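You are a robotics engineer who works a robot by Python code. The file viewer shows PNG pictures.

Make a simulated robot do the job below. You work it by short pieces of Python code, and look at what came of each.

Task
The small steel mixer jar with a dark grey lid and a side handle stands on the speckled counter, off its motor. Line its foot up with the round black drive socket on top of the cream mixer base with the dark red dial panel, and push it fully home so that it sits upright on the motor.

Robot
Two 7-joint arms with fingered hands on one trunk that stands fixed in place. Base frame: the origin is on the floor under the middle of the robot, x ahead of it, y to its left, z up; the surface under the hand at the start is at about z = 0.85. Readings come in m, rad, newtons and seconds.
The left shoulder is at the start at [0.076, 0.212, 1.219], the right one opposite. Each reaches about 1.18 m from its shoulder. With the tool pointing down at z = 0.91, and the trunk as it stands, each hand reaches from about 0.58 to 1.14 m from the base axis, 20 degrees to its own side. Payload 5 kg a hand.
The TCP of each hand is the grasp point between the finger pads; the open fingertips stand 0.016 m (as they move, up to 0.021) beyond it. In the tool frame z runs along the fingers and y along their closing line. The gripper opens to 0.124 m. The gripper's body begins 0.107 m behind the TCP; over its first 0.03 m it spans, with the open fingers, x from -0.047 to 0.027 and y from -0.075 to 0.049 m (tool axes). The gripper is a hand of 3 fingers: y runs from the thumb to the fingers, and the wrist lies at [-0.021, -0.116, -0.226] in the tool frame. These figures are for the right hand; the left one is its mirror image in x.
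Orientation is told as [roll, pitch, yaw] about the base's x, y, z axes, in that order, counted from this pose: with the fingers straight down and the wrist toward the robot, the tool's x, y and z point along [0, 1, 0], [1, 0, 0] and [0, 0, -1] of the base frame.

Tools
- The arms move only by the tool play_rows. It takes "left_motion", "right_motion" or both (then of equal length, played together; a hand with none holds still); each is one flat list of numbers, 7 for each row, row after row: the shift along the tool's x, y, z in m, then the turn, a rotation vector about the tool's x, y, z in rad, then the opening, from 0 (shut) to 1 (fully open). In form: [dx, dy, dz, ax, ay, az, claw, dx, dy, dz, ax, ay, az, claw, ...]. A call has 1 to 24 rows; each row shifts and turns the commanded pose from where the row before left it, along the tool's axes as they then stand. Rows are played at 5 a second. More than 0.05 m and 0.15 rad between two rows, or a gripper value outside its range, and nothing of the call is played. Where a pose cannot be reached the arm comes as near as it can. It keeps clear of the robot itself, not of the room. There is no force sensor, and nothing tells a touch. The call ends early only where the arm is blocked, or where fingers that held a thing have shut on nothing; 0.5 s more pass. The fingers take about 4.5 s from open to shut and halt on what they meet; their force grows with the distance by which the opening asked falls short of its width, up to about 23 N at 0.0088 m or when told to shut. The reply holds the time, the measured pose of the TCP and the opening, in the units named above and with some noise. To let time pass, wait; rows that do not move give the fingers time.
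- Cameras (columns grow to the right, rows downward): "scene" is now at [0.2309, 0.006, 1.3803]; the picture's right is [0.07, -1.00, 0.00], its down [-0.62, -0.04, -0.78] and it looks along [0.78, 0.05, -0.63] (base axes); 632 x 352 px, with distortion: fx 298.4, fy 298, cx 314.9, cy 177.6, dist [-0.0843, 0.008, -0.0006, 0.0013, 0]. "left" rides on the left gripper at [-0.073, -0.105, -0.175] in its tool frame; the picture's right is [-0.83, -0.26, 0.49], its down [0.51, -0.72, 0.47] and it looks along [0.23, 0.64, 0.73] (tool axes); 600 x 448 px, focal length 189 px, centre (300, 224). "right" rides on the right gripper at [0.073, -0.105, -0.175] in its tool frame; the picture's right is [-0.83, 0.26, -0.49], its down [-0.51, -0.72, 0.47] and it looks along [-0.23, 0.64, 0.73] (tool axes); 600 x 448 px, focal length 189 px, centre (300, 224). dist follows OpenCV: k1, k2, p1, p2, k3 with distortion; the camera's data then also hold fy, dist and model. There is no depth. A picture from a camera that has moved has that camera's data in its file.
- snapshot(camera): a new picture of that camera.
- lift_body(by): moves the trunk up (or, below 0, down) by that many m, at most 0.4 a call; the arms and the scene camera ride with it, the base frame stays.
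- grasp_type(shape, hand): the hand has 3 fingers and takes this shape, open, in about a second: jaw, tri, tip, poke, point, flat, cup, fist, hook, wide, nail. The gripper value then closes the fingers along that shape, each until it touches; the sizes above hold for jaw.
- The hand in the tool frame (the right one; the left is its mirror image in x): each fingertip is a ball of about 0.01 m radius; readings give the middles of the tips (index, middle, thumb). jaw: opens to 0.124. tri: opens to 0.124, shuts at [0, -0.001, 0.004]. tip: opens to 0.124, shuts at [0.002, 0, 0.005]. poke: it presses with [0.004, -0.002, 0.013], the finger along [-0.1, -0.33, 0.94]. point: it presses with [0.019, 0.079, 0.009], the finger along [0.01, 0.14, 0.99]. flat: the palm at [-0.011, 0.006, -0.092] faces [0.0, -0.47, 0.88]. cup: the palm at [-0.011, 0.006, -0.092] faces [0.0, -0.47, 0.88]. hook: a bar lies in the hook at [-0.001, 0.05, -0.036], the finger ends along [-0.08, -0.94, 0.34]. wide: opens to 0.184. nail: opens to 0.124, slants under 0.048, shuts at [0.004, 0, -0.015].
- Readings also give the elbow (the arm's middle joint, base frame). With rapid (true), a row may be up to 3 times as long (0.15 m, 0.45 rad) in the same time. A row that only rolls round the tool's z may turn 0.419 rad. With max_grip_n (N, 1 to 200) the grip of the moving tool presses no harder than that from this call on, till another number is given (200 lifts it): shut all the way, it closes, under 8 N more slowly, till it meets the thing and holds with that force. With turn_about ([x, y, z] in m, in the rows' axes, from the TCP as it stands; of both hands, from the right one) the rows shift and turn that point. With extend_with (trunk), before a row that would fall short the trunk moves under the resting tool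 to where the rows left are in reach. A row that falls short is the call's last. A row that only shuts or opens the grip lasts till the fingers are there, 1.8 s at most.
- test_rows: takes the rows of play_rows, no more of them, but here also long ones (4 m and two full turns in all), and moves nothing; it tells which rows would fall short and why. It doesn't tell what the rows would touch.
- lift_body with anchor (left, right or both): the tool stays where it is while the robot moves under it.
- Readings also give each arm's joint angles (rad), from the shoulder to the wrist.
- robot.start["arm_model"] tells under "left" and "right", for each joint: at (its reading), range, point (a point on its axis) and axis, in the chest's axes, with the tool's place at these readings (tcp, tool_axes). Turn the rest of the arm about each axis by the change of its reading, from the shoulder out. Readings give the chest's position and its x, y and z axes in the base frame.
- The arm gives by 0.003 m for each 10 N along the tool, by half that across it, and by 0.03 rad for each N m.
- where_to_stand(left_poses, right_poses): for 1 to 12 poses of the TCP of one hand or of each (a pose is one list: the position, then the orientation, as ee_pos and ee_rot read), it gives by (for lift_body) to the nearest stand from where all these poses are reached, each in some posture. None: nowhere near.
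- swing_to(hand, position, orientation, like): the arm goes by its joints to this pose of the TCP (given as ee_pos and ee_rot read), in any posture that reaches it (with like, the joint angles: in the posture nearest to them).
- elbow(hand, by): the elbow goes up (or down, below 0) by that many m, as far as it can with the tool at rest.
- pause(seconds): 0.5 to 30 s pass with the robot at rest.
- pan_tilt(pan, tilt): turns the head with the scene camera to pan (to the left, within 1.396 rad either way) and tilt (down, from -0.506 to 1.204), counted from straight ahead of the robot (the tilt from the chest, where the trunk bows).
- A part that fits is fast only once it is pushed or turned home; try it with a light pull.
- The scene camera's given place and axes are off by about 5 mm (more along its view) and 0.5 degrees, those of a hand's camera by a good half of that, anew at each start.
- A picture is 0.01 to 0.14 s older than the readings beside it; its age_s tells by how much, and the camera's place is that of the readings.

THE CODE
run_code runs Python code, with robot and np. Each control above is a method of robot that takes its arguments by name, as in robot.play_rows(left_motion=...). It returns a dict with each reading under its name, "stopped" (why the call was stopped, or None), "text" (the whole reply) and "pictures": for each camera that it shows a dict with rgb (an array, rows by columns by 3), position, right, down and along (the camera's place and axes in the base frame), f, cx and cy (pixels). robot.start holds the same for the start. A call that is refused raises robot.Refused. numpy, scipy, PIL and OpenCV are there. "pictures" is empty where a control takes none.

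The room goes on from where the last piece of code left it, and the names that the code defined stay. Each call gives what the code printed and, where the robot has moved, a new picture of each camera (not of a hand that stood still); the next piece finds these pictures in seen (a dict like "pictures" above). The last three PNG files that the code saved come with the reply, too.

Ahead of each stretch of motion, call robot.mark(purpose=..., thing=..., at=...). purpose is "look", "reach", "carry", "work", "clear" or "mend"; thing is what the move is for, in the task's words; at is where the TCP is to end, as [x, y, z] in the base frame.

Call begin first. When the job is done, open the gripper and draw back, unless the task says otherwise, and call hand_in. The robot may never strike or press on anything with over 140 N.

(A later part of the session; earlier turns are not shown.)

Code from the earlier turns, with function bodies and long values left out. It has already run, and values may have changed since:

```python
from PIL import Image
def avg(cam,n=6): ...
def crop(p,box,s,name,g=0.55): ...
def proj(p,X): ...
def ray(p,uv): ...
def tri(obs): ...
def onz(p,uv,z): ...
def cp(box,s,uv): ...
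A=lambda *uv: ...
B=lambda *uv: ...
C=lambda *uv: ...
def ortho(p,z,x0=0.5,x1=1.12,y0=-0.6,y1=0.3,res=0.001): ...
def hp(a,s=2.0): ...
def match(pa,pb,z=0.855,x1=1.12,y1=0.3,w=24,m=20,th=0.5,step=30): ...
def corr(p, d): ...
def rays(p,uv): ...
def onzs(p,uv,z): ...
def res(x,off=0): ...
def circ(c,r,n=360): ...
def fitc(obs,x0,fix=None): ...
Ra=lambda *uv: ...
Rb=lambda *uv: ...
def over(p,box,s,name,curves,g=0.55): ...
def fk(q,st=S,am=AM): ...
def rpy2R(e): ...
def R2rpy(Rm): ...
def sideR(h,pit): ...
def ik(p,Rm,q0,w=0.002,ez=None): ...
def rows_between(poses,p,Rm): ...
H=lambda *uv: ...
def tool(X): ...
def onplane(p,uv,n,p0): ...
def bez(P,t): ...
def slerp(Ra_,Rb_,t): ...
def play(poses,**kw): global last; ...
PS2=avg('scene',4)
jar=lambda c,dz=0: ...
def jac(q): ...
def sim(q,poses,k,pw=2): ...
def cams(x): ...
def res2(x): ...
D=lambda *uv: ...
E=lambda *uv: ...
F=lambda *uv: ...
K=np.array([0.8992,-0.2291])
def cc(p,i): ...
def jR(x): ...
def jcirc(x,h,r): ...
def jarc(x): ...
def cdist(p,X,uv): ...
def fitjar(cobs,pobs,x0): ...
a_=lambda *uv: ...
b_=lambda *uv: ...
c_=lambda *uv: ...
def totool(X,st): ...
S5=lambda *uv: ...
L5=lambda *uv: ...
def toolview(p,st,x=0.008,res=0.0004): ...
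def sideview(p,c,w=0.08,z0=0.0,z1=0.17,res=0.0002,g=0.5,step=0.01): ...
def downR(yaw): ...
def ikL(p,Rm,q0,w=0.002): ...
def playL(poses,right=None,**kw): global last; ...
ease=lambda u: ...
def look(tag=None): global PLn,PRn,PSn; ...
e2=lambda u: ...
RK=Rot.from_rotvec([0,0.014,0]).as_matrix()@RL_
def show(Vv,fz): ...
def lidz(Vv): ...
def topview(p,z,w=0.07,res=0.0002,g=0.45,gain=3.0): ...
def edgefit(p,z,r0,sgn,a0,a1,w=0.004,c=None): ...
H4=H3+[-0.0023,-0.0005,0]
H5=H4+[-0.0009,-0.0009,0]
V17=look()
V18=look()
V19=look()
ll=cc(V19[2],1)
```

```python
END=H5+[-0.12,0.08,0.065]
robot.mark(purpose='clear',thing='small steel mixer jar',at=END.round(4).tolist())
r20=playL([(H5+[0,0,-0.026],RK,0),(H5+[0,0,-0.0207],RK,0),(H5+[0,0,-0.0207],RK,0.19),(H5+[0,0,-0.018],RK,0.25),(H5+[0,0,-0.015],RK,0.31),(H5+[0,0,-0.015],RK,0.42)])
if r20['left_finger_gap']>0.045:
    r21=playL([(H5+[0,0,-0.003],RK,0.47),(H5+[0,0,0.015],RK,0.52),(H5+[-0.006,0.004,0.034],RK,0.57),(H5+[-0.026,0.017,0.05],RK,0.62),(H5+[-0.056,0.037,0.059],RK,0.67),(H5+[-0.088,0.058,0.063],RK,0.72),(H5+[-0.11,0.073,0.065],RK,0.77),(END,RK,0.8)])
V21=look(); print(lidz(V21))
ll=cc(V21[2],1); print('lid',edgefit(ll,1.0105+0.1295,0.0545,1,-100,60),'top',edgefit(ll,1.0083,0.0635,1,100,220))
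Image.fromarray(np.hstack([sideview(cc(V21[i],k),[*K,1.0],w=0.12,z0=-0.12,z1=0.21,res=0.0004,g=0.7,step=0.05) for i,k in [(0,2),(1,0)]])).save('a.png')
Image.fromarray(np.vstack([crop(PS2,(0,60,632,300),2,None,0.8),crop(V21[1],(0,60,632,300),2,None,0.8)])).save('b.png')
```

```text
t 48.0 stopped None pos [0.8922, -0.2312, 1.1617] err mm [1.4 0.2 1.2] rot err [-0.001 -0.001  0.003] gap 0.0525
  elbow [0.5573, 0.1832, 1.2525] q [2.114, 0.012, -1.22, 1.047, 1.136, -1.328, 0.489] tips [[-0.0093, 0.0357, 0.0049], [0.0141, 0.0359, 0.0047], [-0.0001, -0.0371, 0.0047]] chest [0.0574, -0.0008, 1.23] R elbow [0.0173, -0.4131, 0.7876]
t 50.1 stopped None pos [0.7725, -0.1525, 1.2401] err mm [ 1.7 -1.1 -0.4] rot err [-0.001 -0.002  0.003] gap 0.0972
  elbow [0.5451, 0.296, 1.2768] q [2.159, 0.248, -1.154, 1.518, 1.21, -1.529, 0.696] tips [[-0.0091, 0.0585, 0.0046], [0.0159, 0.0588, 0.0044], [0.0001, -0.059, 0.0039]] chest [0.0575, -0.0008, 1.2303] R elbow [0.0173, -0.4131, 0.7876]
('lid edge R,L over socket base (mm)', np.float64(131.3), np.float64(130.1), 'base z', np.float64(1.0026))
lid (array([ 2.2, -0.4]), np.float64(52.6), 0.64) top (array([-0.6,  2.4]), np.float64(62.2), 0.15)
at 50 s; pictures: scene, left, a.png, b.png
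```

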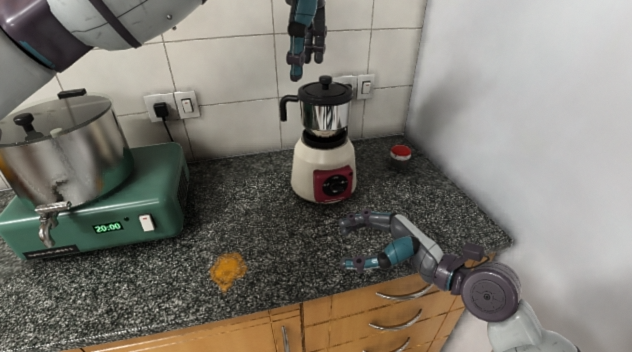

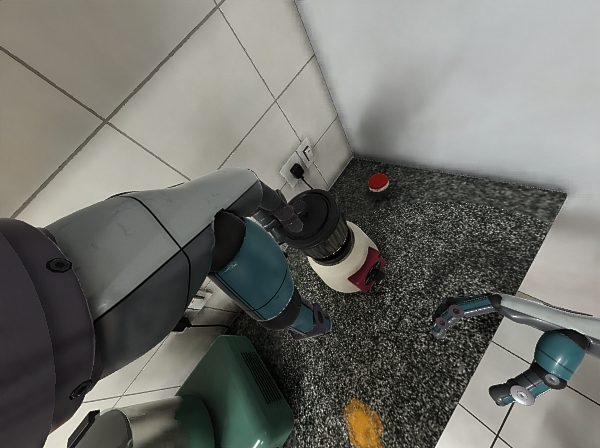

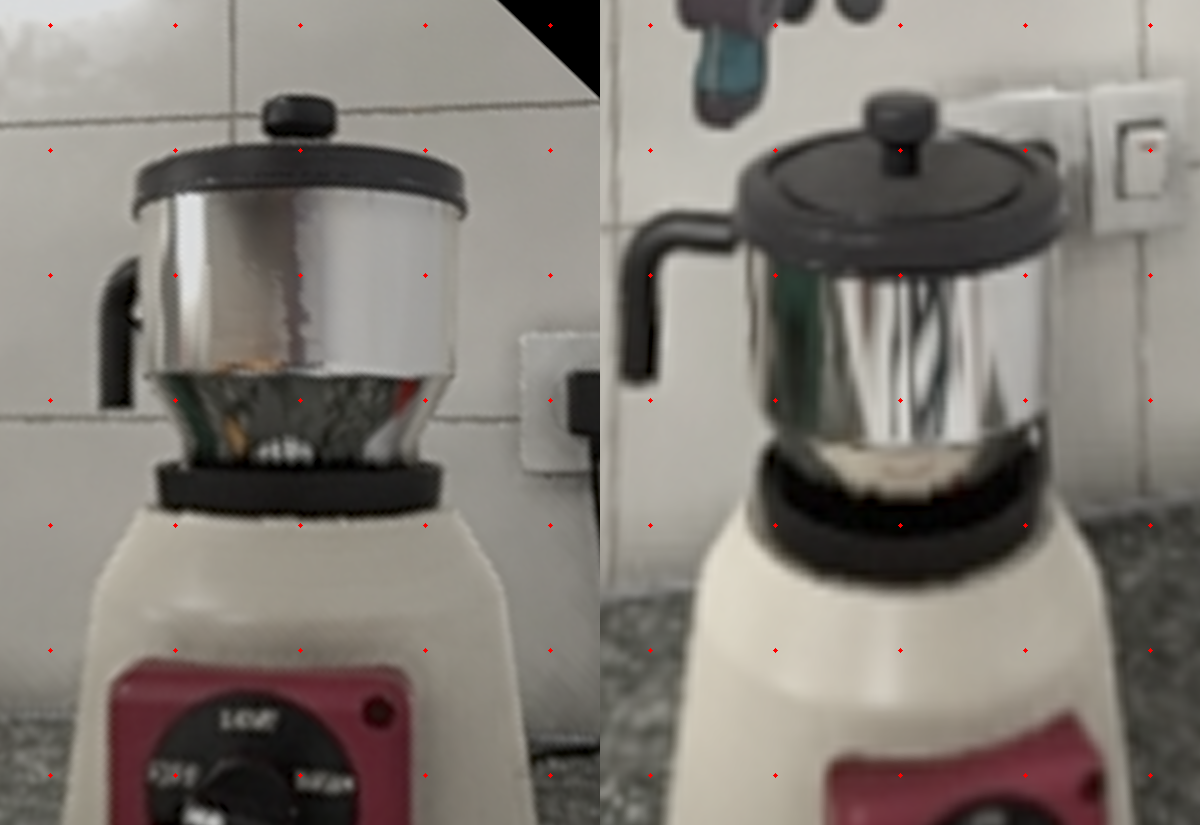

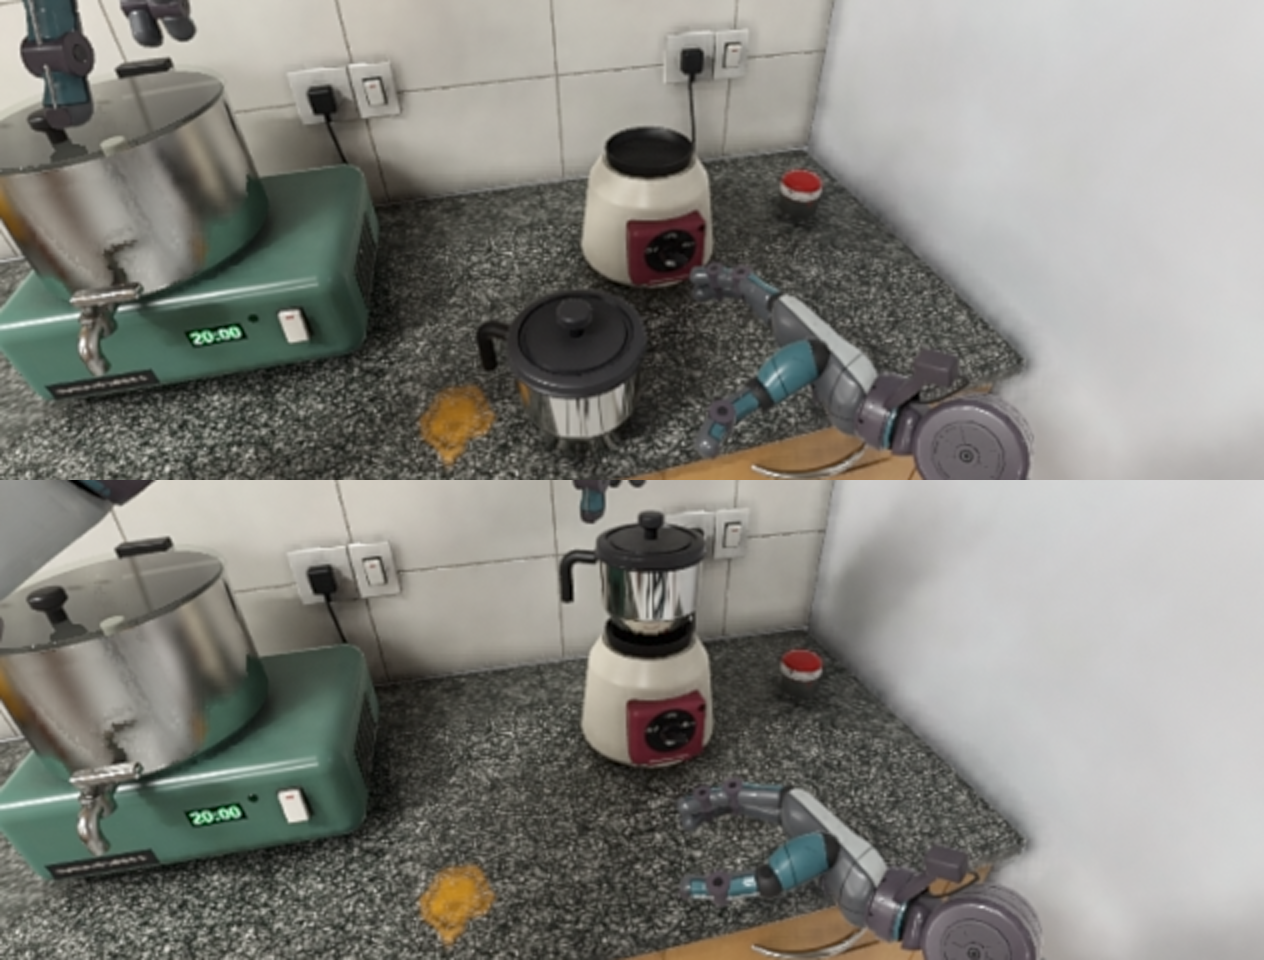

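Request:
hand_in()

```text
Handed in.
```

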